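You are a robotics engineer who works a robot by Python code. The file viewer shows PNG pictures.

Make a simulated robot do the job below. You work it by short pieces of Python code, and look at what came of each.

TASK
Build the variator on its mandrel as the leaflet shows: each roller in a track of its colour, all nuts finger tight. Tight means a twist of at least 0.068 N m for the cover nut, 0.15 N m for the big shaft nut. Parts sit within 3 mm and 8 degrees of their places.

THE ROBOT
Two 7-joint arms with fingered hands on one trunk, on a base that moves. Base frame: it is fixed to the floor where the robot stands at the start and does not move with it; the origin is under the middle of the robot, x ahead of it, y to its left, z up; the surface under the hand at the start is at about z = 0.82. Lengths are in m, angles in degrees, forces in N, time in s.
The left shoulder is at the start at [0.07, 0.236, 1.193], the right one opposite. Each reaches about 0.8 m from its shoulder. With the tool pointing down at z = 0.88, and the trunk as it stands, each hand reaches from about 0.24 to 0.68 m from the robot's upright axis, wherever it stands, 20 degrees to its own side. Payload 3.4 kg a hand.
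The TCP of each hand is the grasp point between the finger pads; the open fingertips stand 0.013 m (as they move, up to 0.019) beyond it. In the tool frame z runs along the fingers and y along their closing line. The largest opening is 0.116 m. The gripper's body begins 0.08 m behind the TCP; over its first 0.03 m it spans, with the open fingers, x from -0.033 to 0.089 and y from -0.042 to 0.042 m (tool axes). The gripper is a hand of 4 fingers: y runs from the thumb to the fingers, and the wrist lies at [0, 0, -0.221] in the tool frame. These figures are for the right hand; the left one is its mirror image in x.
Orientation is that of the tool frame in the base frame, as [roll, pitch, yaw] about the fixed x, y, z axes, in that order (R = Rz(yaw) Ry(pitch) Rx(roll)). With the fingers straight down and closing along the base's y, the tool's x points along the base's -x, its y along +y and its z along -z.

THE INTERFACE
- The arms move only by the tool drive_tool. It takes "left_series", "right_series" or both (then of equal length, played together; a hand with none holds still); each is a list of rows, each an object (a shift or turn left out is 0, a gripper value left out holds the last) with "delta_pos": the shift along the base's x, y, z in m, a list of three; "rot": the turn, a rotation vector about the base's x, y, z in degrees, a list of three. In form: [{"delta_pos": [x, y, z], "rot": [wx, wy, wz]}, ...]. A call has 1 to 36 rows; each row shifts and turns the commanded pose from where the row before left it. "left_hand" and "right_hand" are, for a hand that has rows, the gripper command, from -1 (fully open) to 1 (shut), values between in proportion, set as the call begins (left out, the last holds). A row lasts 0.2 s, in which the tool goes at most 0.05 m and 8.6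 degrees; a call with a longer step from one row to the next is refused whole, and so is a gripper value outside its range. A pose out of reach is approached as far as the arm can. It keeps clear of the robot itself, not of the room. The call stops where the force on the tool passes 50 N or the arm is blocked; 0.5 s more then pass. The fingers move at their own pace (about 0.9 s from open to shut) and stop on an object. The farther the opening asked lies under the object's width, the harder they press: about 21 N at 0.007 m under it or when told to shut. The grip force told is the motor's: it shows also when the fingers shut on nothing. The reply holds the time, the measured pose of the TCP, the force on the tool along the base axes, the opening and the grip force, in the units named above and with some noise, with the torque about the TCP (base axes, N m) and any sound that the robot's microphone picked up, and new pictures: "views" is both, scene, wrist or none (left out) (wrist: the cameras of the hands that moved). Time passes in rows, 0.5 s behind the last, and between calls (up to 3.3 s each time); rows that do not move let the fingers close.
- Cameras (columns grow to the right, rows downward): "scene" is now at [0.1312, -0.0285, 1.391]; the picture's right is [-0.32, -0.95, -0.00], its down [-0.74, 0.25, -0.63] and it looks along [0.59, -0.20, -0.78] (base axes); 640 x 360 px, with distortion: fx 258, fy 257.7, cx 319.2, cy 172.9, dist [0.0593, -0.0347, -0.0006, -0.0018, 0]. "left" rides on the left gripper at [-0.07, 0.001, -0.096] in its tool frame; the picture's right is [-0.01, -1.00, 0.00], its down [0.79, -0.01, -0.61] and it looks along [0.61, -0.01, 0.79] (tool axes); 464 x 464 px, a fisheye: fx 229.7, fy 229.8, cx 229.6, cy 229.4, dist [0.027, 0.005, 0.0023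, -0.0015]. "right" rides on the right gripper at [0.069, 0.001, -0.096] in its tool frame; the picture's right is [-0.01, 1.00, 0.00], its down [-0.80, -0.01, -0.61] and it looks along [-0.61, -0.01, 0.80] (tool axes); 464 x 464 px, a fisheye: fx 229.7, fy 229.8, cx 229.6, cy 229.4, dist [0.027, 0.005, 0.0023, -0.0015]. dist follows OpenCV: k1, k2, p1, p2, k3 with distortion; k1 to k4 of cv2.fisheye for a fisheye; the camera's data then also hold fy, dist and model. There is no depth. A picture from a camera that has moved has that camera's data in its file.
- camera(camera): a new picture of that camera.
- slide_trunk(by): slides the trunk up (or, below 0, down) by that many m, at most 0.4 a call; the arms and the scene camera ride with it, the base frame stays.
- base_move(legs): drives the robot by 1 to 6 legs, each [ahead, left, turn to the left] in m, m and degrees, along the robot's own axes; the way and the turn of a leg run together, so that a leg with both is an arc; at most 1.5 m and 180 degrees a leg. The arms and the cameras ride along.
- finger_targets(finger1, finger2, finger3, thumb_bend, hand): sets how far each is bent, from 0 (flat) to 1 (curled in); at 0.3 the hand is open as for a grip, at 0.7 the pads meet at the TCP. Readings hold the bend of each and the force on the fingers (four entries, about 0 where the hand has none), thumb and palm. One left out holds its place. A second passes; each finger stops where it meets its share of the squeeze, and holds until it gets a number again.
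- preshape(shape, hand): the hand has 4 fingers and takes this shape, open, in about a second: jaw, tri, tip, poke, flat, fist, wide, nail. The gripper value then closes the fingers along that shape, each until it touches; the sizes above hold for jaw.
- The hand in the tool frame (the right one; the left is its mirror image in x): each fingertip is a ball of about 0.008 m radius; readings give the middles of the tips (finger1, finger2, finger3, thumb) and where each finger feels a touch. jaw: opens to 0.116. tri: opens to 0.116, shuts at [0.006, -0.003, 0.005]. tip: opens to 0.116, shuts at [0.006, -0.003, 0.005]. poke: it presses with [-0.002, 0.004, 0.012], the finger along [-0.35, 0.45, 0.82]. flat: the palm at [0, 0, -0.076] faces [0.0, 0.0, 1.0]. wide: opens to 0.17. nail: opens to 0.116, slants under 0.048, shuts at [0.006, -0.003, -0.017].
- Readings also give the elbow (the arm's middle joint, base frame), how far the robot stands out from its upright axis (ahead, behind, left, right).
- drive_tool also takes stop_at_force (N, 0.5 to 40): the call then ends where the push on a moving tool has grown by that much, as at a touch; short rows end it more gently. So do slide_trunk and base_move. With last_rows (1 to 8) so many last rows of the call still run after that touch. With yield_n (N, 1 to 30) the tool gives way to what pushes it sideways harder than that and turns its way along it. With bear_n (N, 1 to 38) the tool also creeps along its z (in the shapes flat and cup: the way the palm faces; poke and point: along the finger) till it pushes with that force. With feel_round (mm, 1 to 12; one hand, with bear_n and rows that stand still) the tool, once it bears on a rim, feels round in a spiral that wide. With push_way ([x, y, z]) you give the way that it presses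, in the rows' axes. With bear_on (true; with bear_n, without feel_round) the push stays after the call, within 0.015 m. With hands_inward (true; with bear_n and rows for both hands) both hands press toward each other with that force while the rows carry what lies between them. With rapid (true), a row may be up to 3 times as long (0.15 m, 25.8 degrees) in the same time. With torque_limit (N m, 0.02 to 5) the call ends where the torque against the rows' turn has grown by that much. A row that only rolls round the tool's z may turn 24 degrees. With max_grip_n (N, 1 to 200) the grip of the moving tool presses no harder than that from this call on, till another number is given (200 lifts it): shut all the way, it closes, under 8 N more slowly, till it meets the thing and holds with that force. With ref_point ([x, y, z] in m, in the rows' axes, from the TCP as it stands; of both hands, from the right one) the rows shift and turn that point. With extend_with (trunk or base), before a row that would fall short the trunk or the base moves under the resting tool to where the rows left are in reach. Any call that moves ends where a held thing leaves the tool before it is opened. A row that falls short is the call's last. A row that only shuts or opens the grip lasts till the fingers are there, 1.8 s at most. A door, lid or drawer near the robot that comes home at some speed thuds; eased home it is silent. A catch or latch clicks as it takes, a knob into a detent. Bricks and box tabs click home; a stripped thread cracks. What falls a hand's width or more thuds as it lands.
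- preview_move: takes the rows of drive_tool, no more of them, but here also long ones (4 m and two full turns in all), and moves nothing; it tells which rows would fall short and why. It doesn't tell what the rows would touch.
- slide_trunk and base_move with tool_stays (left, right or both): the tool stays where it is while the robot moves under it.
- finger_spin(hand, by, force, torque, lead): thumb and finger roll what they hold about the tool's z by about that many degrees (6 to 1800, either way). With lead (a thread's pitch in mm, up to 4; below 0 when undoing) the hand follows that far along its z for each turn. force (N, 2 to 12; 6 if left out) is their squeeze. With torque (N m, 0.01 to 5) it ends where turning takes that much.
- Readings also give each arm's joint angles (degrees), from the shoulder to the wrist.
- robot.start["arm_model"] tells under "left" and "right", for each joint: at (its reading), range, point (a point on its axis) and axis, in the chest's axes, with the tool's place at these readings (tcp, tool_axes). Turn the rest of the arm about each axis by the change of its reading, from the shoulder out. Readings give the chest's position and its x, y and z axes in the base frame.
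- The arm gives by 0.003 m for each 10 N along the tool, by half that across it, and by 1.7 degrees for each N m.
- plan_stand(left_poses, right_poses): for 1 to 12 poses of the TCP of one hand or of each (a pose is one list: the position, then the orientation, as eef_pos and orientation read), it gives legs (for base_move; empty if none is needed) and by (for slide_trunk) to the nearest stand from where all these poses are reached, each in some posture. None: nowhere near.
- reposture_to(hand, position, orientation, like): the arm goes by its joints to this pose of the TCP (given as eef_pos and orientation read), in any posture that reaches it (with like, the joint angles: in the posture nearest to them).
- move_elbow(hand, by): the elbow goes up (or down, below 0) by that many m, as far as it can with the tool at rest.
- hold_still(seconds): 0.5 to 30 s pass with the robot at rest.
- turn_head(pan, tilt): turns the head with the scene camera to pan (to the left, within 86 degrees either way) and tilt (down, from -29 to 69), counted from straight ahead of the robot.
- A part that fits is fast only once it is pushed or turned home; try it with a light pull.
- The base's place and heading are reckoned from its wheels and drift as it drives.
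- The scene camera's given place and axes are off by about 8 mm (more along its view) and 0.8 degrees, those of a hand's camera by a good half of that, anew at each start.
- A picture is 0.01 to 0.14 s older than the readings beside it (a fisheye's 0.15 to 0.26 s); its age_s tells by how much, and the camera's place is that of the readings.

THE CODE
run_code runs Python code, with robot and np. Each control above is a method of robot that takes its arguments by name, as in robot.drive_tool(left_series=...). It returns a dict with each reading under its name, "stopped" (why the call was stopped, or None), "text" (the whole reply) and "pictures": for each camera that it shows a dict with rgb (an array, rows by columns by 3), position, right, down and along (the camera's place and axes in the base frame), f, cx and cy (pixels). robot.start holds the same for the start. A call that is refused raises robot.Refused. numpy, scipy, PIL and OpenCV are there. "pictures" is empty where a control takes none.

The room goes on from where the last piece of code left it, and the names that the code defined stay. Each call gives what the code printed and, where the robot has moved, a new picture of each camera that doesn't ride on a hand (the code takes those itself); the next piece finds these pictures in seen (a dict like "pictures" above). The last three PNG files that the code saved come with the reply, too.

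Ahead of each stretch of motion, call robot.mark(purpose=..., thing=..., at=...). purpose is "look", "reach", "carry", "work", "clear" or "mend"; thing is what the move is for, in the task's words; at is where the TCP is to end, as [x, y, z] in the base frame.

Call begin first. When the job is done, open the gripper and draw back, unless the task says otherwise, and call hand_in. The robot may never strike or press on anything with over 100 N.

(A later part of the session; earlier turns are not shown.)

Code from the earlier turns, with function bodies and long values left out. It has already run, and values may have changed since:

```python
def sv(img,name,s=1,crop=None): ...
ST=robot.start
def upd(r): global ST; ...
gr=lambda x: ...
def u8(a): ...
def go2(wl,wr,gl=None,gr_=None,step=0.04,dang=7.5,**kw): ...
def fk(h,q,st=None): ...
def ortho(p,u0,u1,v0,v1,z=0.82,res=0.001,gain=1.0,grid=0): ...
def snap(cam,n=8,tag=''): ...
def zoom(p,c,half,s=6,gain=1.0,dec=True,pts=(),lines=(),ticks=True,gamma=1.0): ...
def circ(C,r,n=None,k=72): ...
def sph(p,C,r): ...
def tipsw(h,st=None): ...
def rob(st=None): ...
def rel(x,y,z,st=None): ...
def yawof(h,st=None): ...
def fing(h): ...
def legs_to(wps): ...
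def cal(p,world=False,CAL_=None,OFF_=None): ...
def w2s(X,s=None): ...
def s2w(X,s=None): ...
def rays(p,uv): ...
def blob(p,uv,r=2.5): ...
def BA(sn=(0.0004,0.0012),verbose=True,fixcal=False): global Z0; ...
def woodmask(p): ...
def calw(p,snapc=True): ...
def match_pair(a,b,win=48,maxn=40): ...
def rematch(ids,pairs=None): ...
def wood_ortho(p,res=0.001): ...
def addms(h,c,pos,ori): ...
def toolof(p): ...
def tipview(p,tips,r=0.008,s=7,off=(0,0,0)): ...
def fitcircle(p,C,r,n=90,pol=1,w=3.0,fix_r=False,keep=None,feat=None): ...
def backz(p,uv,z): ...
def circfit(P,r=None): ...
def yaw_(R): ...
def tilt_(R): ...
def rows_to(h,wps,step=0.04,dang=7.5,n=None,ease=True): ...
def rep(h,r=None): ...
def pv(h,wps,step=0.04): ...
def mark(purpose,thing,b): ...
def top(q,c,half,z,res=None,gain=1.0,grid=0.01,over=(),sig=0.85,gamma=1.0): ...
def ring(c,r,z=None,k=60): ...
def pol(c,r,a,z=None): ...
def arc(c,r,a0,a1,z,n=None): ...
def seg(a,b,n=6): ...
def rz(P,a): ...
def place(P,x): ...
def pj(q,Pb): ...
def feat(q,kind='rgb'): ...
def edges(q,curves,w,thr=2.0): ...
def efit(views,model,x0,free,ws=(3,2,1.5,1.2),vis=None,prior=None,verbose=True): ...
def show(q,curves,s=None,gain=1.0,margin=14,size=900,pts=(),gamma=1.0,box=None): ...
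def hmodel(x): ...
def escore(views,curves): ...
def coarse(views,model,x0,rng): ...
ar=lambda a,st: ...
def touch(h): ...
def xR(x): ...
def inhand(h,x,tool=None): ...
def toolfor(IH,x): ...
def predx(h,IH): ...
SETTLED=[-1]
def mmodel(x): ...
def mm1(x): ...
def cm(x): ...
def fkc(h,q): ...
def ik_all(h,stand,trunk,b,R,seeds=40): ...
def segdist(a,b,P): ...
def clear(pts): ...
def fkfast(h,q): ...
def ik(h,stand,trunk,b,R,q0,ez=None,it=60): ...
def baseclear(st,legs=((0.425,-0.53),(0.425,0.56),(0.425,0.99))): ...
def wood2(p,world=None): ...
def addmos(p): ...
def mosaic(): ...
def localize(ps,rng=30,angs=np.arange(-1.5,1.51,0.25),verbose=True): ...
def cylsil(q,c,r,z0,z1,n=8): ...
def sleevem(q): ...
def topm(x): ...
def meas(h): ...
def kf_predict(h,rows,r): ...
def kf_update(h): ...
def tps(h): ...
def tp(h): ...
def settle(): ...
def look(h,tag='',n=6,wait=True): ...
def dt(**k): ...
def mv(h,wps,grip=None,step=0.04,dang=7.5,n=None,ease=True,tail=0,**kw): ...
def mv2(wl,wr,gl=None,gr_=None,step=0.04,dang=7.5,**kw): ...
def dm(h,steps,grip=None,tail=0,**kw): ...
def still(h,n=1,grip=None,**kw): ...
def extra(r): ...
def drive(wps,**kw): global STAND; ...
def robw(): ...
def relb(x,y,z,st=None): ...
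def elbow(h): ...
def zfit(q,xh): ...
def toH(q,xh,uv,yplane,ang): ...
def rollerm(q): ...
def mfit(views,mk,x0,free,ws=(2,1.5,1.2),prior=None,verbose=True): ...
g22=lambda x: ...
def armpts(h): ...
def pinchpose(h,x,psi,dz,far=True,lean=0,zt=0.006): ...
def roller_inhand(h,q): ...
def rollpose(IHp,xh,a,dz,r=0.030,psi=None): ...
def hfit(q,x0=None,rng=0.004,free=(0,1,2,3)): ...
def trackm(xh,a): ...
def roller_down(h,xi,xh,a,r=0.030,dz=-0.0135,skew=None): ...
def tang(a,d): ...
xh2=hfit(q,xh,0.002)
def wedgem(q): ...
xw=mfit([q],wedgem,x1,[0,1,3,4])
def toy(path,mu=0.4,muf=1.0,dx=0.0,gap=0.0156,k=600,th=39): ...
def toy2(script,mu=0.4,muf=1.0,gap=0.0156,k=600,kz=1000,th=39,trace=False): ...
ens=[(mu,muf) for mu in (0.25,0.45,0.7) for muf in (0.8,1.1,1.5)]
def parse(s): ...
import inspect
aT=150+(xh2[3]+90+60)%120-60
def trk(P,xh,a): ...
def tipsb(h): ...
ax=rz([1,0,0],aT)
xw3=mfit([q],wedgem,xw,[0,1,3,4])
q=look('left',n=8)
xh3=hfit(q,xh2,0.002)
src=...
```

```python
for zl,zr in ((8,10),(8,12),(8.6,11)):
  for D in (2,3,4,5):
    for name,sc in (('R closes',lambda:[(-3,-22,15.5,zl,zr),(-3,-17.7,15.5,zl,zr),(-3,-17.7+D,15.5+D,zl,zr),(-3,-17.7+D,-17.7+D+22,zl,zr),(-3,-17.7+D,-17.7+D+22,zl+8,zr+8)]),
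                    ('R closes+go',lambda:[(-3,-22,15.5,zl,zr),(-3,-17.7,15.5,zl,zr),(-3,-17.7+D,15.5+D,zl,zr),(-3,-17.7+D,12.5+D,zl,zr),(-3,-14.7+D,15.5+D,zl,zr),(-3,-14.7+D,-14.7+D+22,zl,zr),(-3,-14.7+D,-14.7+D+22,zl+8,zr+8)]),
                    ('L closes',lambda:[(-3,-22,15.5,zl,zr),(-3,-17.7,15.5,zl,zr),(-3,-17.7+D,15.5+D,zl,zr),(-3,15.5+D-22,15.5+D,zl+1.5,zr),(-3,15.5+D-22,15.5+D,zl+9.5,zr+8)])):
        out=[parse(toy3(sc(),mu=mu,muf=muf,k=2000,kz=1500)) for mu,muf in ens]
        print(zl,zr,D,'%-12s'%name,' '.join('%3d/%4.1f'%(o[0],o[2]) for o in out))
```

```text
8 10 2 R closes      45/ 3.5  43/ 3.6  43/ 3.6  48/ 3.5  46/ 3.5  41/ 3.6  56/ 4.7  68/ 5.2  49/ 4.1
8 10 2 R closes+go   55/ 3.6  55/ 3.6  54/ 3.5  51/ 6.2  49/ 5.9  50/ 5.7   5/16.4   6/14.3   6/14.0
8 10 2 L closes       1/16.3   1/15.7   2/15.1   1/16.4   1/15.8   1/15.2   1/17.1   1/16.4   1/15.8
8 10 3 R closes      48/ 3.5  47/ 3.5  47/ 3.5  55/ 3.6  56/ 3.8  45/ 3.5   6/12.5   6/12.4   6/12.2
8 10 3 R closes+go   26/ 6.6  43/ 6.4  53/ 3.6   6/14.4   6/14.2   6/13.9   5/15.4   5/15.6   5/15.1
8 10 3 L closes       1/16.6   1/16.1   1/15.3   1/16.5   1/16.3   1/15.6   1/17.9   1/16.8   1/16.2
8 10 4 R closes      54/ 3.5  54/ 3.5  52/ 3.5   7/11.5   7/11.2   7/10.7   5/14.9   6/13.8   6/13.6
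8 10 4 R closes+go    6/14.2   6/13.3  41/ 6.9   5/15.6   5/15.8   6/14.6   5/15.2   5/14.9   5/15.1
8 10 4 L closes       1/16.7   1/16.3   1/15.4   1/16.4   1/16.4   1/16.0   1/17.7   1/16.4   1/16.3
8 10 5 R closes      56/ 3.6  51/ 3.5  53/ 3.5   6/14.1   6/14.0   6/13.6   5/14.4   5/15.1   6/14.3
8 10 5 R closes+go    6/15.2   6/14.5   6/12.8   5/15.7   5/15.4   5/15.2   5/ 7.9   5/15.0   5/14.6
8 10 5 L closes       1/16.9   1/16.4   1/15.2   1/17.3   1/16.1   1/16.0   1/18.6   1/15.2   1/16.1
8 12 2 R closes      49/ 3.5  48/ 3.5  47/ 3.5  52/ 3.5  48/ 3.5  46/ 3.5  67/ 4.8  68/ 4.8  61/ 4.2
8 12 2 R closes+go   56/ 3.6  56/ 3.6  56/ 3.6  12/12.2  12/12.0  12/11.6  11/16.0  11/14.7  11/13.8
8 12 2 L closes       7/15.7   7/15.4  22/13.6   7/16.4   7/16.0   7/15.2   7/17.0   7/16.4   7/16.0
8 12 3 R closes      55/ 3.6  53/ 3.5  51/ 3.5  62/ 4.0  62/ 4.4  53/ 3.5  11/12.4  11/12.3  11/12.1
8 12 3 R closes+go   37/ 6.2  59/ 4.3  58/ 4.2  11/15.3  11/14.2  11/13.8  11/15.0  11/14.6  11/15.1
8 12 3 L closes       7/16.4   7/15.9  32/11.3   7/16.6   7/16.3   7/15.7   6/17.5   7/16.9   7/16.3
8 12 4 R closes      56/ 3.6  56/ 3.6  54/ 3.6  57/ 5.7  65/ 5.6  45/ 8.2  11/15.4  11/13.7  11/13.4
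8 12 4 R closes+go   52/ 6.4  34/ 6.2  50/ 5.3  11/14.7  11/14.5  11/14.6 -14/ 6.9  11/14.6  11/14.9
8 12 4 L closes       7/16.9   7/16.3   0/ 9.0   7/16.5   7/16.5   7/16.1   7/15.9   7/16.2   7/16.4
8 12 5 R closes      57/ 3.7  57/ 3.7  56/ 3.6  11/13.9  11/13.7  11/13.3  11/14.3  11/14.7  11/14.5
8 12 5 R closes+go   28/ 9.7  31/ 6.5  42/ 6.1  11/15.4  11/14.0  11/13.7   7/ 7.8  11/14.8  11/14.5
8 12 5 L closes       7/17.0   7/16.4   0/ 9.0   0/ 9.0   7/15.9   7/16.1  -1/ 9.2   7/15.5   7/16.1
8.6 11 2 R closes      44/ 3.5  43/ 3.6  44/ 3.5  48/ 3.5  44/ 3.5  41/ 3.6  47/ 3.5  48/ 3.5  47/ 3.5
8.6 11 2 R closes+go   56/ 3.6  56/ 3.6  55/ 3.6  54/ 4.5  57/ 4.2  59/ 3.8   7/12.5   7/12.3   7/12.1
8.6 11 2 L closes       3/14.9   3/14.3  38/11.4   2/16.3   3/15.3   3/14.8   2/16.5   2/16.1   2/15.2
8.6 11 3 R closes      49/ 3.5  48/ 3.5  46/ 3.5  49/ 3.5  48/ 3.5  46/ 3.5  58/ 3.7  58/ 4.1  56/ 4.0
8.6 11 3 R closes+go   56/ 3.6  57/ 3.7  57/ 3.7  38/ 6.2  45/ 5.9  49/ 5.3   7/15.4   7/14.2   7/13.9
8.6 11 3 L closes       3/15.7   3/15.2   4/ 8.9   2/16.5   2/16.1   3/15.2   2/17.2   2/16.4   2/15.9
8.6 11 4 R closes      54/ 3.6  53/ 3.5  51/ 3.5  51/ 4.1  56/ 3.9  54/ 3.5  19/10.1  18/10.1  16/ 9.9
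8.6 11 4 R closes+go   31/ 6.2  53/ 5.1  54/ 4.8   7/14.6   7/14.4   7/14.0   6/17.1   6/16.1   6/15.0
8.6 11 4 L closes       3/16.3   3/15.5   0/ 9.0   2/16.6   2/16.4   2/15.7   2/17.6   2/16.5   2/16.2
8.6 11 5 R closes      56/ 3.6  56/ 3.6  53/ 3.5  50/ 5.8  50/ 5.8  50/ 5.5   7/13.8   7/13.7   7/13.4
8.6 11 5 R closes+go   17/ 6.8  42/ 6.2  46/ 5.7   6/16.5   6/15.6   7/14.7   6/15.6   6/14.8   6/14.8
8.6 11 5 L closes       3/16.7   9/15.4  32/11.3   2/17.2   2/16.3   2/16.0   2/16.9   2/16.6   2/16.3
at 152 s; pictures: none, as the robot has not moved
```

```python
d=rz([0,-0.0022,0.0011],aT)
dm('left',[(d,0,3)],tail=2)
fing('left'); touch('left')
q=look('left',n=8,wait=False); xh3=hfit(q,xh2,0.002)
print(np.round(trk(tipsb('left'),xh3,150)*1e3,1))
sv(show(q,trackm(xh3,150),box=np.concatenate(trackm(xh3,150)),margin=35,gain=1.5),'b.png')
```

```text
left t=152.8 at [ 0.4761 -0.4514  0.8862] yaw 149.8 tilt [ 0.  -0.4] F [-1.7 -3.1  6. ] M [-0.19  0.04 -0.04] w 0.1712 g 3.0 j [  89  139 -106  120  -97   76   57]
left fingers w 0.1712 bend [0.0, 0.61, 0.66, 0.0] tips [[-0.0189, 0.0939, -0.0129], [0.0188, 0.0192, 0.0079], [0.0191, -0.014, 0.0043], [-0.0198, -0.0915, -0.0118]] ff [0.0, 6.1, 0.0, 0.0, 0.0, 0.0]
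touch [None, [0.0186, 0.0194, 0.016], None, None] meanF [-1.32 -2.65  5.48]
fit [0.5158, -0.4794, 0.8873, -90.071, 0.0, 0.0] n 337 med px 0.28 sd [0.1, 0.11, 0.14, 0.13]
[[ 67.5  90.2  12.7]
 [ 29.5  15.8  -8.6]
 [ 29.1 -17.4  -5.3]
 [ 67.8 -95.2  10. ]]
at 153 s; pictures: scene, b.png
```

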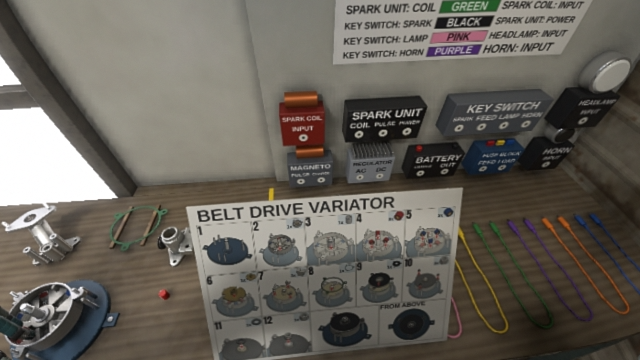

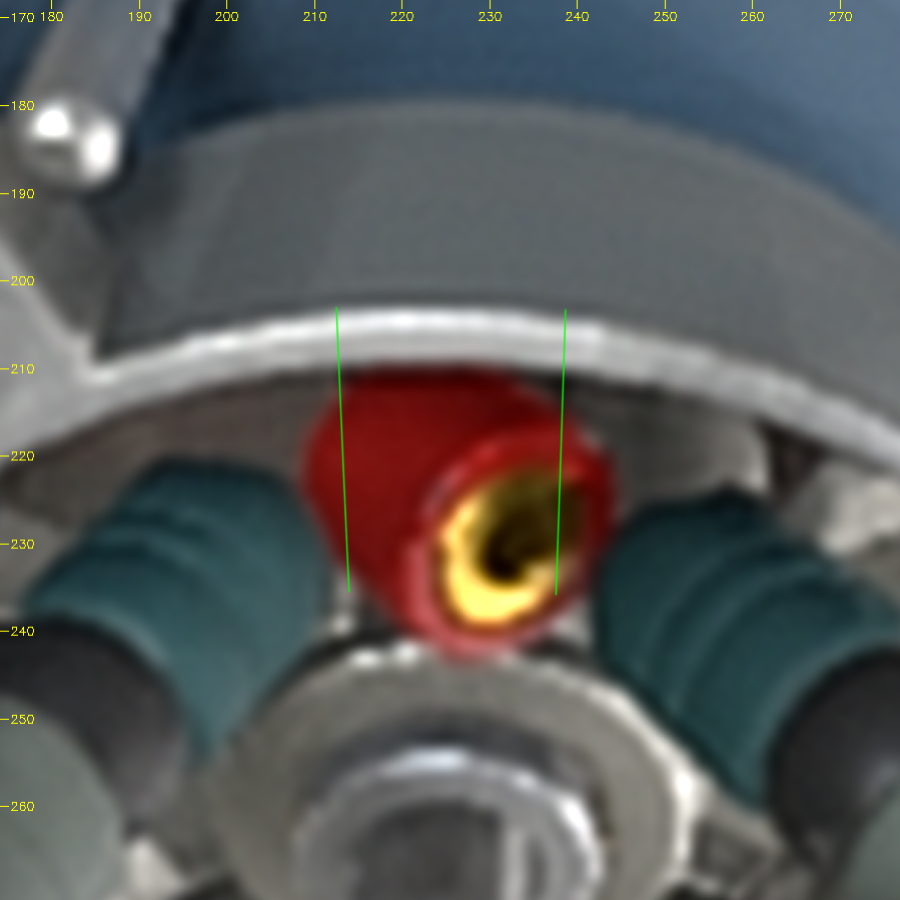

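```python
def wfit(q,xh,th0s=(35,45,55)):
    best=None
    for th in th0s:
      for r0 in (0.030,0.032):
        x0=np.r_[xh[:3]+rz([r0,0.0,-0.012],aT),aT-90,th,0]
        x1=coarse([q],wedgem(q),x0,{0:ar(0.002,0.001),1:ar(0.002,0.001)})
        x=mfit([q],wedgem,x1,[0,1,3,4],ws=(1.5,1.2),verbose=True); print(np.round(trk(x[:3],xh,150)*1e3,1))
    return x
xw4=wfit(q,xh3)
sv(show(q,wedgem(q)(xw4)+trackm(xh3,150),box=np.concatenate(trackm(xh3,150)),margin=20,gain=1.5),'b.png')
```

```text
fit [0.4872, -0.4641, 0.8753, 62.576, 32.9171, 0.0] n 106 med px 0.36 sd [0.24, 0.22, 1.98, 1.81]
[ 32.3   1.1 -12. ]
fit [0.4871, -0.4642, 0.8753, 62.9788, 36.8276, 0.0] n 112 med px 0.36 sd [0.21, 0.2, 1.86, 1.42]
[ 32.4   1.2 -12. ]
fit [0.4871, -0.4628, 0.8753, 64.4725, 47.0996, 0.0] n 112 med px 0.30 sd [0.18, 0.2, 2.46, 1.68]
[ 33.1   0.1 -12. ]
fit [0.487, -0.4626, 0.8753, 63.6156, 49.1509, 0.0] n 106 med px 0.28 sd [0.19, 0.21, 2.42, 1.65]
[ 33.3  -0.  -12. ]
fit [0.4878, -0.4622, 0.8753, 74.5676, 53.9623, 0.0] n 116 med px 0.33 sd [0.25, 0.22, 2.66, 1.53]
[ 32.8  -0.8 -12. ]
fit [0.4868, -0.4622, 0.8753, 61.6915, 51.6418, 0.0] n 113 med px 0.28 sd [0.2, 0.19, 2.84, 1.39]
[ 33.7  -0.3 -12. ]
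at 153 s; pictures: b.png
```

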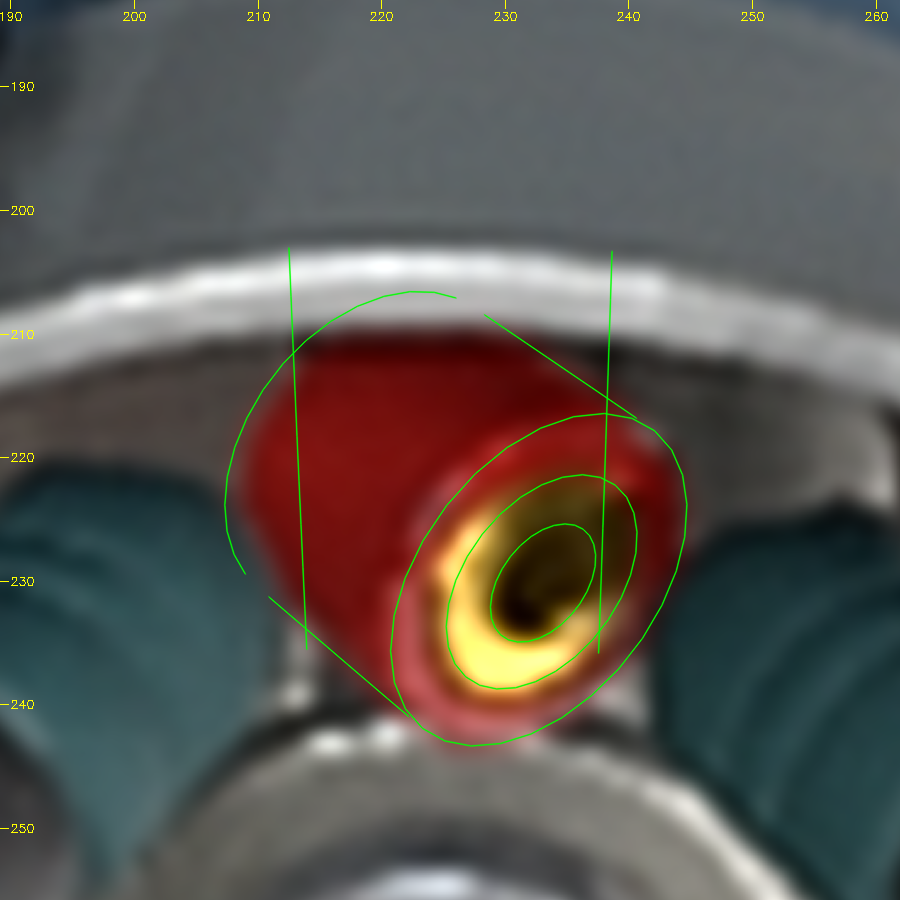

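```python
ens2=[(mu,muf) for mu in (0.15,0.3,0.5,0.8) for muf in (0.55,0.8,1.2)]
pre=[(-3.5,-23,15.5,8,11.6),(-3.5,-18.7,15.5,8,11.6),(-3.5,-16.8,17.4,8,11.7)]
def run(sc,name):
    out=[parse(toy3(pre+sc,mu=mu,muf=muf,k=2000,kz=1500)) for mu,muf in ens2]
    print('%-14s'%name,' '.join('%3d/%4.1f/%4.1f'%o for o in out))
run([],'now')
for zl in (8,9,10):
    run([(-3.5,-5,17.4,zl,11.7),(-3.5,-5,17.4,zl+8,19.7)],'L closes z%d'%zl)
run([(-3.5,-24,17.4,8,11.7)],'L back')
for zr in (8,9.5,11.7):
  for yr in (14,12,10,8):
    run([(-3.5,-26,17.4,8,zr),(-3.5,-26,yr,8,zr),(-3.5,-26,19,8,zr)],'R push %d z%.0f'%(yr,zr))
```

```text
now             59/-0.4/ 3.8  56/ 0.6/ 5.5  56/ 0.6/ 5.5  49/ 1.1/ 5.9  49/ 1.1/ 5.9  49/ 1.1/ 5.9  43/ 0.4/ 5.2  43/ 0.3/ 5.2  43/ 0.3/ 5.2  36/-0.7/ 4.8  36/-0.7/ 4.7  36/-0.7/ 4.7
L closes z8     16/ 4.2/ 8.3  16/ 4.3/ 8.3  14/ 4.1/ 8.3  10/ 6.4/16.3  11/ 6.8/15.0  19/ 9.0/14.1  10/ 6.4/16.3  10/ 6.5/16.1  10/ 6.6/15.5  10/ 6.3/17.1  10/ 6.4/16.2  10/ 6.5/15.8
L closes z9     18/ 3.7/ 8.0  20/ 3.8/ 8.1  19/ 2.9/ 7.8   7/ 6.4/16.4   8/ 6.7/15.1   9/ 7.1/14.1   7/ 6.4/16.5   7/ 6.5/16.2   7/ 6.5/15.5   7/ 6.3/17.5   7/ 6.4/16.4   7/ 6.5/16.0
L closes z10    21/ 3.0/ 7.7  22/ 3.2/ 7.7  22/ 1.8/ 7.3   4/ 6.4/16.5   5/ 6.6/15.2   6/ 6.7/14.5   4/ 6.4/16.6   4/ 6.4/16.3   5/ 6.5/15.5   4/ 6.3/17.8   4/ 6.4/16.6   4/ 6.4/16.1
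L back          53/-0.8/ 3.5  52/-0.8/ 3.5  52/-0.8/ 3.5  57/-0.5/ 3.7  56/-0.6/ 3.6  55/-0.6/ 3.6  54/-0.8/ 3.5  53/-0.8/ 3.5  53/-0.8/ 3.5  42/-1.6/ 3.6  42/-1.6/ 3.6  42/-1.6/ 3.6
R push 14 z8    44/-1.5/ 3.5  44/-1.5/ 3.5  44/-1.5/ 3.5  40/-1.8/ 3.7  37/-1.9/ 3.8  38/-1.9/ 3.8  35/-2.0/ 4.0  35/-2.1/ 4.0  35/-2.1/ 4.0  42/-1.6/ 3.6  42/-1.6/ 3.6  42/-1.6/ 3.6
R push 12 z8    44/-1.5/ 3.5  44/-1.5/ 3.5  44/-1.5/ 3.5  37/-1.9/ 3.8  40/-1.7/ 3.7  41/-1.7/ 3.6  32/-2.2/ 4.3  32/-2.2/ 4.2  32/-2.2/ 4.3  41/-1.7/ 3.6  41/-1.7/ 3.6  41/-1.7/ 3.6
R push 10 z8     0/-0.7/-1.5   0/-0.6/-1.5   0/-0.5/-1.5  37/-1.9/ 3.8  40/-1.8/ 3.7  41/-1.7/ 3.7  31/-2.3/ 4.4  31/-2.3/ 4.3  32/-2.3/ 4.3  39/-1.8/ 3.7  38/-1.9/ 3.8  38/-1.9/ 3.8
R push 8 z8      0/-0.8/-1.5   0/-0.4/-1.5   0/-0.7/-1.5  37/-1.9/ 3.9  39/-1.8/ 3.8  40/-1.7/ 3.7  28/-2.4/ 4.7  29/-2.3/ 4.6  29/-2.3/ 4.6  36/-2.0/ 3.9  36/-2.0/ 3.9  36/-2.0/ 4.0
R push 14 z10   46/-1.3/ 3.5  46/-1.3/ 3.5  46/-1.3/ 3.5  46/-1.3/ 3.5  46/-1.3/ 3.5  46/-1.3/ 3.5  47/-1.2/ 3.5  47/-1.3/ 3.5  41/-1.7/ 3.7  42/-1.6/ 3.6  42/-1.6/ 3.6  42/-1.6/ 3.6
R push 12 z10   44/-1.5/ 3.5  44/-1.4/ 3.5  44/-1.5/ 3.5  38/-1.9/ 3.8  37/-1.9/ 3.9  37/-2.0/ 3.9  42/-1.6/ 3.6  41/-1.7/ 3.6  34/-2.1/ 4.1  42/-1.6/ 3.6  42/-1.6/ 3.6  42/-1.6/ 3.6
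R push 10 z10   44/-1.5/ 3.5  44/-1.5/ 3.5  44/-1.5/ 3.5  36/-2.0/ 3.9  36/-2.0/ 3.9  37/-2.0/ 3.9  40/-1.7/ 3.7  40/-1.8/ 3.7  33/-2.2/ 4.2  41/-1.7/ 3.6  41/-1.7/ 3.6  40/-1.7/ 3.7
R push 8 z10    44/-1.5/ 3.5  44/-1.5/ 3.5  44/-1.5/ 3.5  37/-1.9/ 3.8  40/-1.8/ 3.7  38/-1.8/ 3.8  38/-1.9/ 3.8  37/-2.0/ 3.9  31/-2.3/ 4.3  39/-1.8/ 3.8  38/-1.9/ 3.8  38/-1.9/ 3.8
R push 14 z12   53/-0.8/ 3.5  52/-0.8/ 3.5  52/-0.8/ 3.5  55/-0.6/ 3.6  55/-0.6/ 3.6  55/-0.6/ 3.6  53/-0.8/ 3.5  53/-0.8/ 3.5  53/-0.8/ 3.5  42/-1.6/ 3.6  42/-1.6/ 3.6  42/-1.6/ 3.6
R push 12 z12   48/-1.2/ 3.5  48/-1.2/ 3.5  48/-1.2/ 3.5  48/-1.1/ 3.5  48/-1.1/ 3.5  48/-1.1/ 3.5  50/-1.0/ 3.5  49/-1.1/ 3.5  46/-1.3/ 3.5  42/-1.6/ 3.6  42/-1.6/ 3.6  42/-1.6/ 3.6
R push 10 z12   45/-1.3/ 3.5  45/-1.4/ 3.5  45/-1.4/ 3.5  42/-1.6/ 3.6  41/-1.7/ 3.6  40/-1.7/ 3.7  46/-1.3/ 3.5  46/-1.3/ 3.5  42/-1.6/ 3.6  42/-1.6/ 3.6  42/-1.6/ 3.6  42/-1.6/ 3.6
R push 8 z12    45/-1.4/ 3.5  45/-1.4/ 3.5  45/-1.4/ 3.5  40/-1.8/ 3.7  39/-1.8/ 3.7  38/-1.9/ 3.8  45/-1.4/ 3.5  44/-1.5/ 3.5  41/-1.7/ 3.6  42/-1.6/ 3.6  41/-1.6/ 3.6  41/-1.7/ 3.6
at 153 s; pictures: none, as the robot has not moved
```

```python
dm('left',[([0,0,0.001],ax*3.8,4)],tail=2)
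fing('left'); touch('left')
q=look('left',n=8,wait=False); xh3=hfit(q,xh2,0.002)
print(np.round(trk(tipsb('left'),xh3,150)*1e3,1))
sv(show(q,trackm(xh3,150),box=np.concatenate(trackm(xh3,150)),margin=35,gain=1.5),'b.png')
```

```text
left t=154.7 at [ 0.4758 -0.4521  0.8873] yaw 149.7 tilt [-2.  -3.8] F [-1.4 -3.   4.5] M [-0.13 -0.   -0.06] w 0.1712 g 3.2 j [  90  137 -106  116  -94   78   55]
left fingers w 0.1712 bend [0.0, 0.61, 0.66, 0.0] tips [[-0.0189, 0.0939, -0.0129], [0.0189, 0.0193, 0.008], [0.0188, -0.0142, 0.0029], [-0.0198, -0.0915, -0.0118]] ff [0.1, 6.4, 0.3, 0.0, 0.1, 0.0]
touch [None, [0.0167, 0.0182, 0.0144], [0.0112, -0.0192, 0.0002], None] meanF [-0.52 -2.49  3.37]
fit [0.5151, -0.4799, 0.8878, -90.016, 0.0, 0.0] n 338 med px 0.28 sd [0.1, 0.1, 0.14, 0.12]
[[ 67.6  88.2  18.5]
 [ 29.4  15.4  -7.6]
 [ 29.4 -18.3  -5. ]
 [ 67.8 -96.6   3.8]]
at 155 s; pictures: scene, b.png
```

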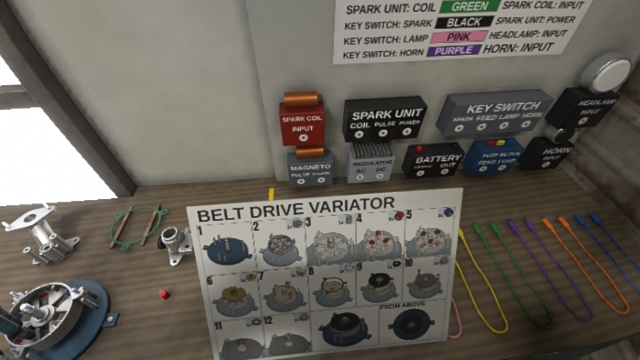

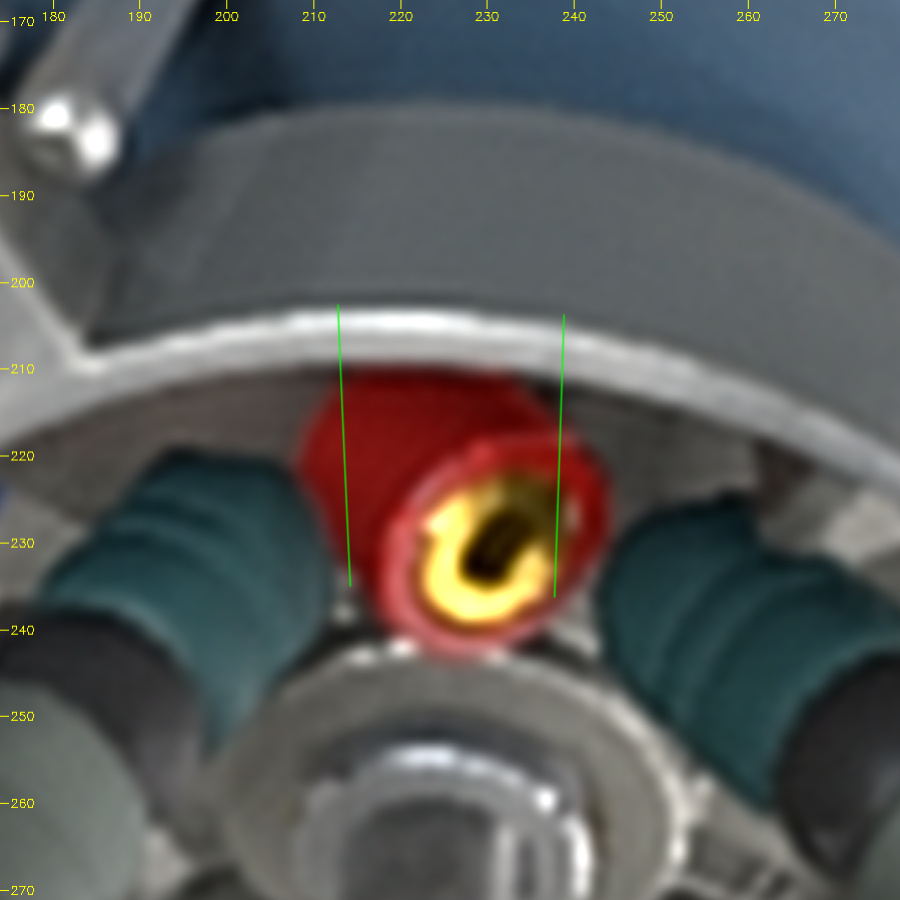

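```python
ens3=[(mu,muf) for mu in (0.2,0.3,0.45) for muf in (0.5,0.8,1.1)]
def run(sc,name):
    out=[parse(toy3(pre+[(-3.5,-16.2,18.3,9,12),(-3.5,-26,18.3,9,12)]+sc,mu=mu,muf=muf,k=1500,kz=1200)) for mu,muf in ens3]
    print('%-16s'%name,' '.join('%3d/%4.1f/%4.1f'%o for o in out))
run([],'L back')
for x in (0,-2):
  for z in (18,19,20,21,22):
    for ye in (-2,-5,-8):
        run([(x,-40,18.3,z,z),(x,-50,ye,z,z),(x,-50,ye,z+6,z+6)],'x%d z%d to %d'%(x,z,ye))
```

```text
L back            51/-0.9/ 3.5  49/-1.1/ 3.5  48/-1.2/ 3.5  56/-0.6/ 3.6  56/-0.6/ 3.6  55/-0.7/ 3.6  56/-0.6/ 3.6  56/-0.6/ 3.6  56/-0.6/ 3.6
x0 z18 to -2      54/-0.8/ 3.5  51/-0.9/ 3.5  50/-1.0/ 3.5  53/-0.8/ 3.5  52/-0.8/ 3.5  52/-0.9/ 3.5  53/-0.8/ 3.5  53/-0.8/ 3.5  53/-0.8/ 3.5
x0 z18 to -5      51/-0.9/ 3.5  49/-1.0/ 3.5  49/-1.1/ 3.5  50/-1.0/ 3.5  50/-1.0/ 3.5  50/-1.0/ 3.5  52/-0.9/ 3.5  51/-0.9/ 3.5  51/-0.9/ 3.5
x0 z18 to -8      47/-1.2/ 3.5  46/-1.3/ 3.5  46/-1.3/ 3.5  42/-1.6/ 3.6  42/-1.6/ 3.6  63/-3.6/ 5.7  43/-1.5/ 3.6  42/-1.6/ 3.6  42/-1.6/ 3.6
x0 z19 to -2      52/-0.9/ 3.5  51/-0.9/ 3.5  52/-0.9/ 3.5  55/-0.7/ 3.6  54/-0.7/ 3.6  54/-0.7/ 3.5  55/-0.6/ 3.6  55/-0.6/ 3.6  55/-0.7/ 3.6
x0 z19 to -5      51/-0.9/ 3.5  50/-1.0/ 3.5  50/-1.0/ 3.5  53/-0.8/ 3.5  53/-0.8/ 3.5  52/-0.9/ 3.5  54/-0.7/ 3.5  54/-0.7/ 3.5  53/-0.8/ 3.5
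x0 z19 to -8      45/-1.4/ 3.5  44/-1.4/ 3.5  44/-1.4/ 3.5  43/-1.5/ 3.5  43/-1.5/ 3.5  43/-1.5/ 3.5  46/-1.3/ 3.5  44/-1.4/ 3.5  44/-1.4/ 3.5
x0 z20 to -2      54/-0.7/ 3.5  54/-0.7/ 3.5  54/-0.7/ 3.5  55/-0.6/ 3.6  55/-0.7/ 3.6  54/-0.7/ 3.5  55/-0.6/ 3.6  55/-0.6/ 3.6  55/-0.6/ 3.6
x0 z20 to -5      53/-0.8/ 3.5  52/-0.8/ 3.5  53/-0.8/ 3.5  55/-0.7/ 3.6  54/-0.7/ 3.5  53/-0.8/ 3.5  55/-0.6/ 3.6  55/-0.7/ 3.6  55/-0.7/ 3.6
x0 z20 to -8      47/-1.2/ 3.5  47/-1.2/ 3.5  47/-1.2/ 3.5  47/-1.2/ 3.5  47/-1.2/ 3.5  47/-1.2/ 3.5  50/-1.0/ 3.5  48/-1.1/ 3.5  48/-1.1/ 3.5
x0 z21 to -2      54/-0.7/ 3.6  55/-0.7/ 3.6  54/-0.7/ 3.6  55/-0.7/ 3.6  55/-0.7/ 3.6  54/-0.7/ 3.5  55/-0.6/ 3.6  55/-0.6/ 3.6  55/-0.6/ 3.6
x0 z21 to -5      53/-0.8/ 3.5  53/-0.8/ 3.5  53/-0.8/ 3.5  55/-0.7/ 3.6  54/-0.7/ 3.5  53/-0.8/ 3.5  55/-0.6/ 3.6  55/-0.7/ 3.6  55/-0.7/ 3.6
x0 z21 to -8      50/-1.0/ 3.5  49/-1.0/ 3.5  49/-1.0/ 3.5  54/-0.7/ 3.5  54/-0.7/ 3.5  54/-0.8/ 3.5  55/-0.7/ 3.6  55/-0.7/ 3.6  55/-0.7/ 3.6
x0 z22 to -2      57/-0.5/ 3.7  56/-0.6/ 3.6  55/-0.6/ 3.6  55/-0.6/ 3.6  55/-0.7/ 3.6  54/-0.7/ 3.5  56/-0.6/ 3.6  55/-0.6/ 3.6  55/-0.6/ 3.6
x0 z22 to -5      51/-1.0/ 3.5  51/-0.9/ 3.5  51/-0.9/ 3.5  55/-0.7/ 3.6  54/-0.7/ 3.5  53/-0.8/ 3.5  55/-0.7/ 3.6  55/-0.7/ 3.6  55/-0.7/ 3.6
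x0 z22 to -8      50/-1.0/ 3.5  51/-1.0/ 3.5  52/-0.9/ 3.5  54/-0.7/ 3.6  54/-0.7/ 3.5  53/-0.8/ 3.5  55/-0.7/ 3.6  55/-0.7/ 3.6  55/-0.7/ 3.6
x-2 z18 to -2     53/-0.8/ 3.5  51/-0.9/ 3.5  51/-1.0/ 3.5  53/-0.8/ 3.5  52/-0.8/ 3.5  52/-0.8/ 3.5  53/-0.8/ 3.5  53/-0.8/ 3.5  53/-0.8/ 3.5
x-2 z18 to -5     51/-0.9/ 3.5  50/-1.0/ 3.5  49/-1.1/ 3.5  50/-1.0/ 3.5  50/-1.0/ 3.5  50/-1.0/ 3.5  52/-0.8/ 3.5  51/-0.9/ 3.5  51/-1.0/ 3.5
x-2 z18 to -8     46/-1.3/ 3.5  47/-1.2/ 3.5  47/-1.3/ 3.5  42/-1.6/ 3.6  42/-1.6/ 3.6  42/-1.6/ 3.6  43/-1.5/ 3.5  42/-1.6/ 3.6  42/-1.6/ 3.6
x-2 z19 to -2     53/-0.8/ 3.5  53/-0.8/ 3.5  52/-0.8/ 3.5  55/-0.7/ 3.6  54/-0.7/ 3.6  54/-0.7/ 3.6  55/-0.7/ 3.6  55/-0.7/ 3.6  54/-0.7/ 3.6
x-2 z19 to -5     51/-0.9/ 3.5  51/-1.0/ 3.5  50/-1.0/ 3.5  53/-0.8/ 3.5  53/-0.8/ 3.5  53/-0.8/ 3.5  54/-0.7/ 3.5  53/-0.8/ 3.5  53/-0.8/ 3.5
x-2 z19 to -8     45/-1.4/ 3.5  45/-1.4/ 3.5  44/-1.4/ 3.5  44/-1.4/ 3.5  44/-1.5/ 3.5  44/-1.4/ 3.5  46/-1.3/ 3.5  45/-1.4/ 3.5  45/-1.4/ 3.5
x-2 z20 to -2     54/-0.7/ 3.6  54/-0.7/ 3.5  54/-0.7/ 3.5  55/-0.6/ 3.6  55/-0.7/ 3.6  54/-0.7/ 3.6  56/-0.6/ 3.6  55/-0.6/ 3.6  55/-0.6/ 3.6
x-2 z20 to -5     53/-0.8/ 3.5  53/-0.8/ 3.5  52/-0.8/ 3.5  54/-0.7/ 3.6  54/-0.7/ 3.5  53/-0.8/ 3.5  55/-0.7/ 3.6  55/-0.7/ 3.6  54/-0.7/ 3.6
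x-2 z20 to -8     47/-1.2/ 3.5  47/-1.2/ 3.5  47/-1.2/ 3.5  48/-1.2/ 3.5  48/-1.2/ 3.5  48/-1.2/ 3.5  54/-0.7/ 3.6  51/-0.9/ 3.5  50/-1.0/ 3.5
x-2 z21 to -2     54/-0.7/ 3.5  54/-0.7/ 3.6  54/-0.7/ 3.6  55/-0.7/ 3.6  55/-0.7/ 3.6  54/-0.7/ 3.5  55/-0.6/ 3.6  55/-0.6/ 3.6  55/-0.7/ 3.6
x-2 z21 to -5     52/-0.8/ 3.5  53/-0.8/ 3.5  52/-0.8/ 3.5  54/-0.7/ 3.6  54/-0.7/ 3.5  53/-0.8/ 3.5  55/-0.7/ 3.6  55/-0.7/ 3.6  55/-0.7/ 3.6
x-2 z21 to -8     51/-1.0/ 3.5  50/-1.0/ 3.5  50/-1.0/ 3.5  54/-0.7/ 3.6  54/-0.7/ 3.6  53/-0.8/ 3.5  55/-0.7/ 3.6  55/-0.7/ 3.6  54/-0.7/ 3.6
x-2 z22 to -2     56/-0.6/ 3.6  56/-0.6/ 3.6  56/-0.6/ 3.6  56/-0.6/ 3.6  55/-0.6/ 3.6  54/-0.7/ 3.6  56/-0.6/ 3.6  56/-0.6/ 3.6  55/-0.6/ 3.6
x-2 z22 to -5     51/-0.9/ 3.5  51/-0.9/ 3.5  51/-0.9/ 3.5  55/-0.6/ 3.6  54/-0.7/ 3.6  53/-0.8/ 3.5  55/-0.7/ 3.6  55/-0.7/ 3.6  55/-0.7/ 3.6
x-2 z22 to -8     50/-1.0/ 3.5  51/-1.0/ 3.5  51/-0.9/ 3.5  55/-0.6/ 3.6  54/-0.7/ 3.6  53/-0.8/ 3.5  55/-0.7/ 3.6  55/-0.7/ 3.6  54/-0.7/ 3.6
at 155 s; pictures: none, as the robot has not moved
```

```python
SETTLED[0]=ST['t']; q=look('left',n=10,wait=False); xh3=hfit(q,xh2,0.002)
for zz in (-0.013,-0.011):
  for th in (55,65):
    x0=np.r_[xh3[:3]+rz([0.032,0.0,zz],aT),aT-90,th,0]
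    x1=coarse([q],wedgem(q),x0,{0:ar(0.002,0.001),1:ar(0.002,0.001)})
    x=mfit([q],wedgem,x1,[0,1,3,4],ws=(1.5,1.2)); print(np.round(trk(x[:3],xh3,150)*1e3,1))
sv(show(q,wedgem(q)(x)+trackm(xh3,150),box=np.concatenate(trackm(xh3,150)),margin=25,gain=1.5),'b.png')
ens3=[(mu,muf) for mu in (0.2,0.3,0.45) for muf in (0.6,0.8,1.1)]
def run(sc,name,zl=9.4):
    pre=[(-3,-24,18.3,zl,12),(-3,-15.4,18.3,zl,12)]
    out=[parse(toy3(pre+sc,mu=mu,muf=muf,k=1500,kz=1500)) for mu,muf in ens3]
    print('%-16s'%name,' '.join('%3d/%4.1f/%4.1f'%o for o in out))
for zl in (9.4,10):
  run([],'now',zl)
  for zr in (8.5,9.4,10.5,12):
    for yr in (14,11):
      run([(-3,-15.4,19,zl,zr),(-3,-15.4,yr,zl,zr),(-3,-15.4,yr,zl+12,zr+12)],'zr%.1f to %d'%(zr,yr),zl)
```

```text
fit [0.5151, -0.4799, 0.8878, -89.9954, 0.0, 0.0] n 336 med px 0.26 sd [0.1, 0.1, 0.14, 0.12]
fit [0.4869, -0.4626, 0.8748, 63.4614, 60.3099, 0.0] n 119 med px 0.30 sd [0.16, 0.17, 2.83, 1.27]
[ 33.1  -0.8 -13. ]
fit [0.4868, -0.4625, 0.8748, 62.4552, 61.1982, 0.0] n 118 med px 0.31 sd [0.16, 0.16, 2.94, 1.29]
[ 33.2  -0.9 -13. ]
fit [0.4851, -0.4625, 0.8768, 57.953, 52.2769, 0.0] n 114 med px 0.34 sd [0.17, 0.21, 2.28, 1.59]
[ 34.7  -0.  -11. ]
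fit [0.4855, -0.4616, 0.8768, 62.2113, 64.503, 0.0] n 119 med px 0.43 sd [0.18, 0.16, 3.62, 1.38]
[ 34.8  -1.  -11. ]
now               60/-0.0/ 4.4  56/ 1.2/ 6.3  55/ 1.3/ 6.3  53/ 1.4/ 6.4  52/ 1.5/ 6.4  52/ 1.4/ 6.4  47/ 0.6/ 5.3  47/ 0.6/ 5.3  47/ 0.6/ 5.3
zr8.5 to 14       48/-1.1/ 3.5  49/-1.1/ 3.5  49/-1.1/ 3.5  51/-0.9/ 3.5  55/-0.6/ 3.6  55/-0.6/ 3.6  49/-0.9/ 3.6  52/-0.8/ 3.5  52/-0.9/ 3.5
zr8.5 to 11       47/-1.2/ 3.5  46/-1.3/ 3.5  44/-1.4/ 3.5  45/-1.4/ 3.5  45/-1.4/ 3.5  44/-1.5/ 3.5  46/-1.3/ 3.5  44/-1.5/ 3.5  43/-1.5/ 3.5
zr9.4 to 14       51/-0.9/ 3.5  50/-1.0/ 3.5  49/-1.1/ 3.5  51/-0.9/ 3.5  56/-0.6/ 3.6  56/-0.6/ 3.6  52/-0.7/ 3.7  54/-0.7/ 3.5  56/-0.6/ 3.6
zr9.4 to 11       46/-1.3/ 3.5  48/-1.2/ 3.5  46/-1.3/ 3.5  46/-1.3/ 3.5  47/-1.2/ 3.5  46/-1.3/ 3.5  48/-1.2/ 3.5  46/-1.3/ 3.5  46/-1.3/ 3.5
zr10.5 to 14      54/-0.8/ 3.5  52/-0.9/ 3.5  51/-0.9/ 3.5  53/-0.8/ 3.5  54/-0.7/ 3.5  53/-0.8/ 3.5  55/-0.6/ 3.6  56/-0.6/ 3.6  58/-0.5/ 3.7
zr10.5 to 11      49/-1.1/ 3.5  49/-1.1/ 3.5  48/-1.2/ 3.5  49/-1.1/ 3.5  49/-1.1/ 3.5  48/-1.1/ 3.5  51/-1.0/ 3.5  50/-1.0/ 3.5  50/-1.0/ 3.5
zr12.0 to 14      54/-0.7/ 3.6  55/-0.6/ 3.6  49/-1.1/ 3.5  58/-0.5/ 3.7  57/-0.5/ 3.7  56/-0.6/ 3.6  57/-0.5/ 3.7  57/-0.5/ 3.7  57/-0.5/ 3.7
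zr12.0 to 11      52/-0.8/ 3.5  53/-0.8/ 3.5  49/-1.1/ 3.5  54/-0.7/ 3.6  54/-0.7/ 3.5  51/-0.9/ 3.5  54/-0.7/ 3.6  54/-0.7/ 3.6  54/-0.7/ 3.6
now               58/-0.1/ 4.3  58/ 0.1/ 4.7  55/ 1.2/ 6.3  54/ 1.2/ 6.2  53/ 1.3/ 6.3  53/ 1.3/ 6.3  48/ 0.4/ 5.1  48/ 0.4/ 5.1  48/ 0.4/ 5.1
zr8.5 to 14       49/-1.1/ 3.5  46/-1.3/ 3.5  48/-1.2/ 3.5  50/-1.0/ 3.5  49/-1.1/ 3.5  54/-0.7/ 3.5  49/-1.1/ 3.5  47/-1.2/ 3.5  50/-1.0/ 3.5
zr8.5 to 11       43/-1.5/ 3.5  46/-1.3/ 3.5  44/-1.5/ 3.5  45/-1.4/ 3.5  42/-1.6/ 3.6  42/-1.6/ 3.6  45/-1.4/ 3.5  43/-1.6/ 3.6  42/-1.6/ 3.6
zr9.4 to 14       50/-1.0/ 3.5  47/-1.3/ 3.5  49/-1.1/ 3.5  50/-1.0/ 3.5  50/-1.0/ 3.5  54/-0.7/ 3.6  51/-0.9/ 3.5  51/-0.9/ 3.5  52/-0.8/ 3.5
zr9.4 to 11       44/-1.4/ 3.5  44/-1.4/ 3.5  45/-1.4/ 3.5  44/-1.4/ 3.5  44/-1.4/ 3.5  44/-1.5/ 3.5  46/-1.3/ 3.5  45/-1.4/ 3.5  45/-1.4/ 3.5
zr10.5 to 14      53/-0.8/ 3.5  52/-0.9/ 3.5  51/-0.9/ 3.5  54/-0.7/ 3.5  52/-0.8/ 3.5  53/-0.8/ 3.5  54/-0.7/ 3.6  55/-0.7/ 3.6  55/-0.7/ 3.6
zr10.5 to 11      48/-1.2/ 3.5  47/-1.2/ 3.5  47/-1.2/ 3.5  48/-1.1/ 3.5  47/-1.2/ 3.5  47/-1.2/ 3.5  49/-1.1/ 3.5  48/-1.1/ 3.5  48/-1.1/ 3.5
zr12.0 to 14      54/-0.7/ 3.6  54/-0.7/ 3.5  50/-1.0/ 3.5  58/-0.5/ 3.7  57/-0.5/ 3.7  55/-0.6/ 3.6  58/-0.5/ 3.7  57/-0.5/ 3.7  57/-0.5/ 3.7
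zr12.0 to 11      52/-0.9/ 3.5  51/-0.9/ 3.5  48/-1.1/ 3.5  52/-0.8/ 3.5  52/-0.9/ 3.5  50/-1.0/ 3.5  53/-0.8/ 3.5  53/-0.8/ 3.5  52/-0.8/ 3.5
at 155 s; pictures: b.png
```

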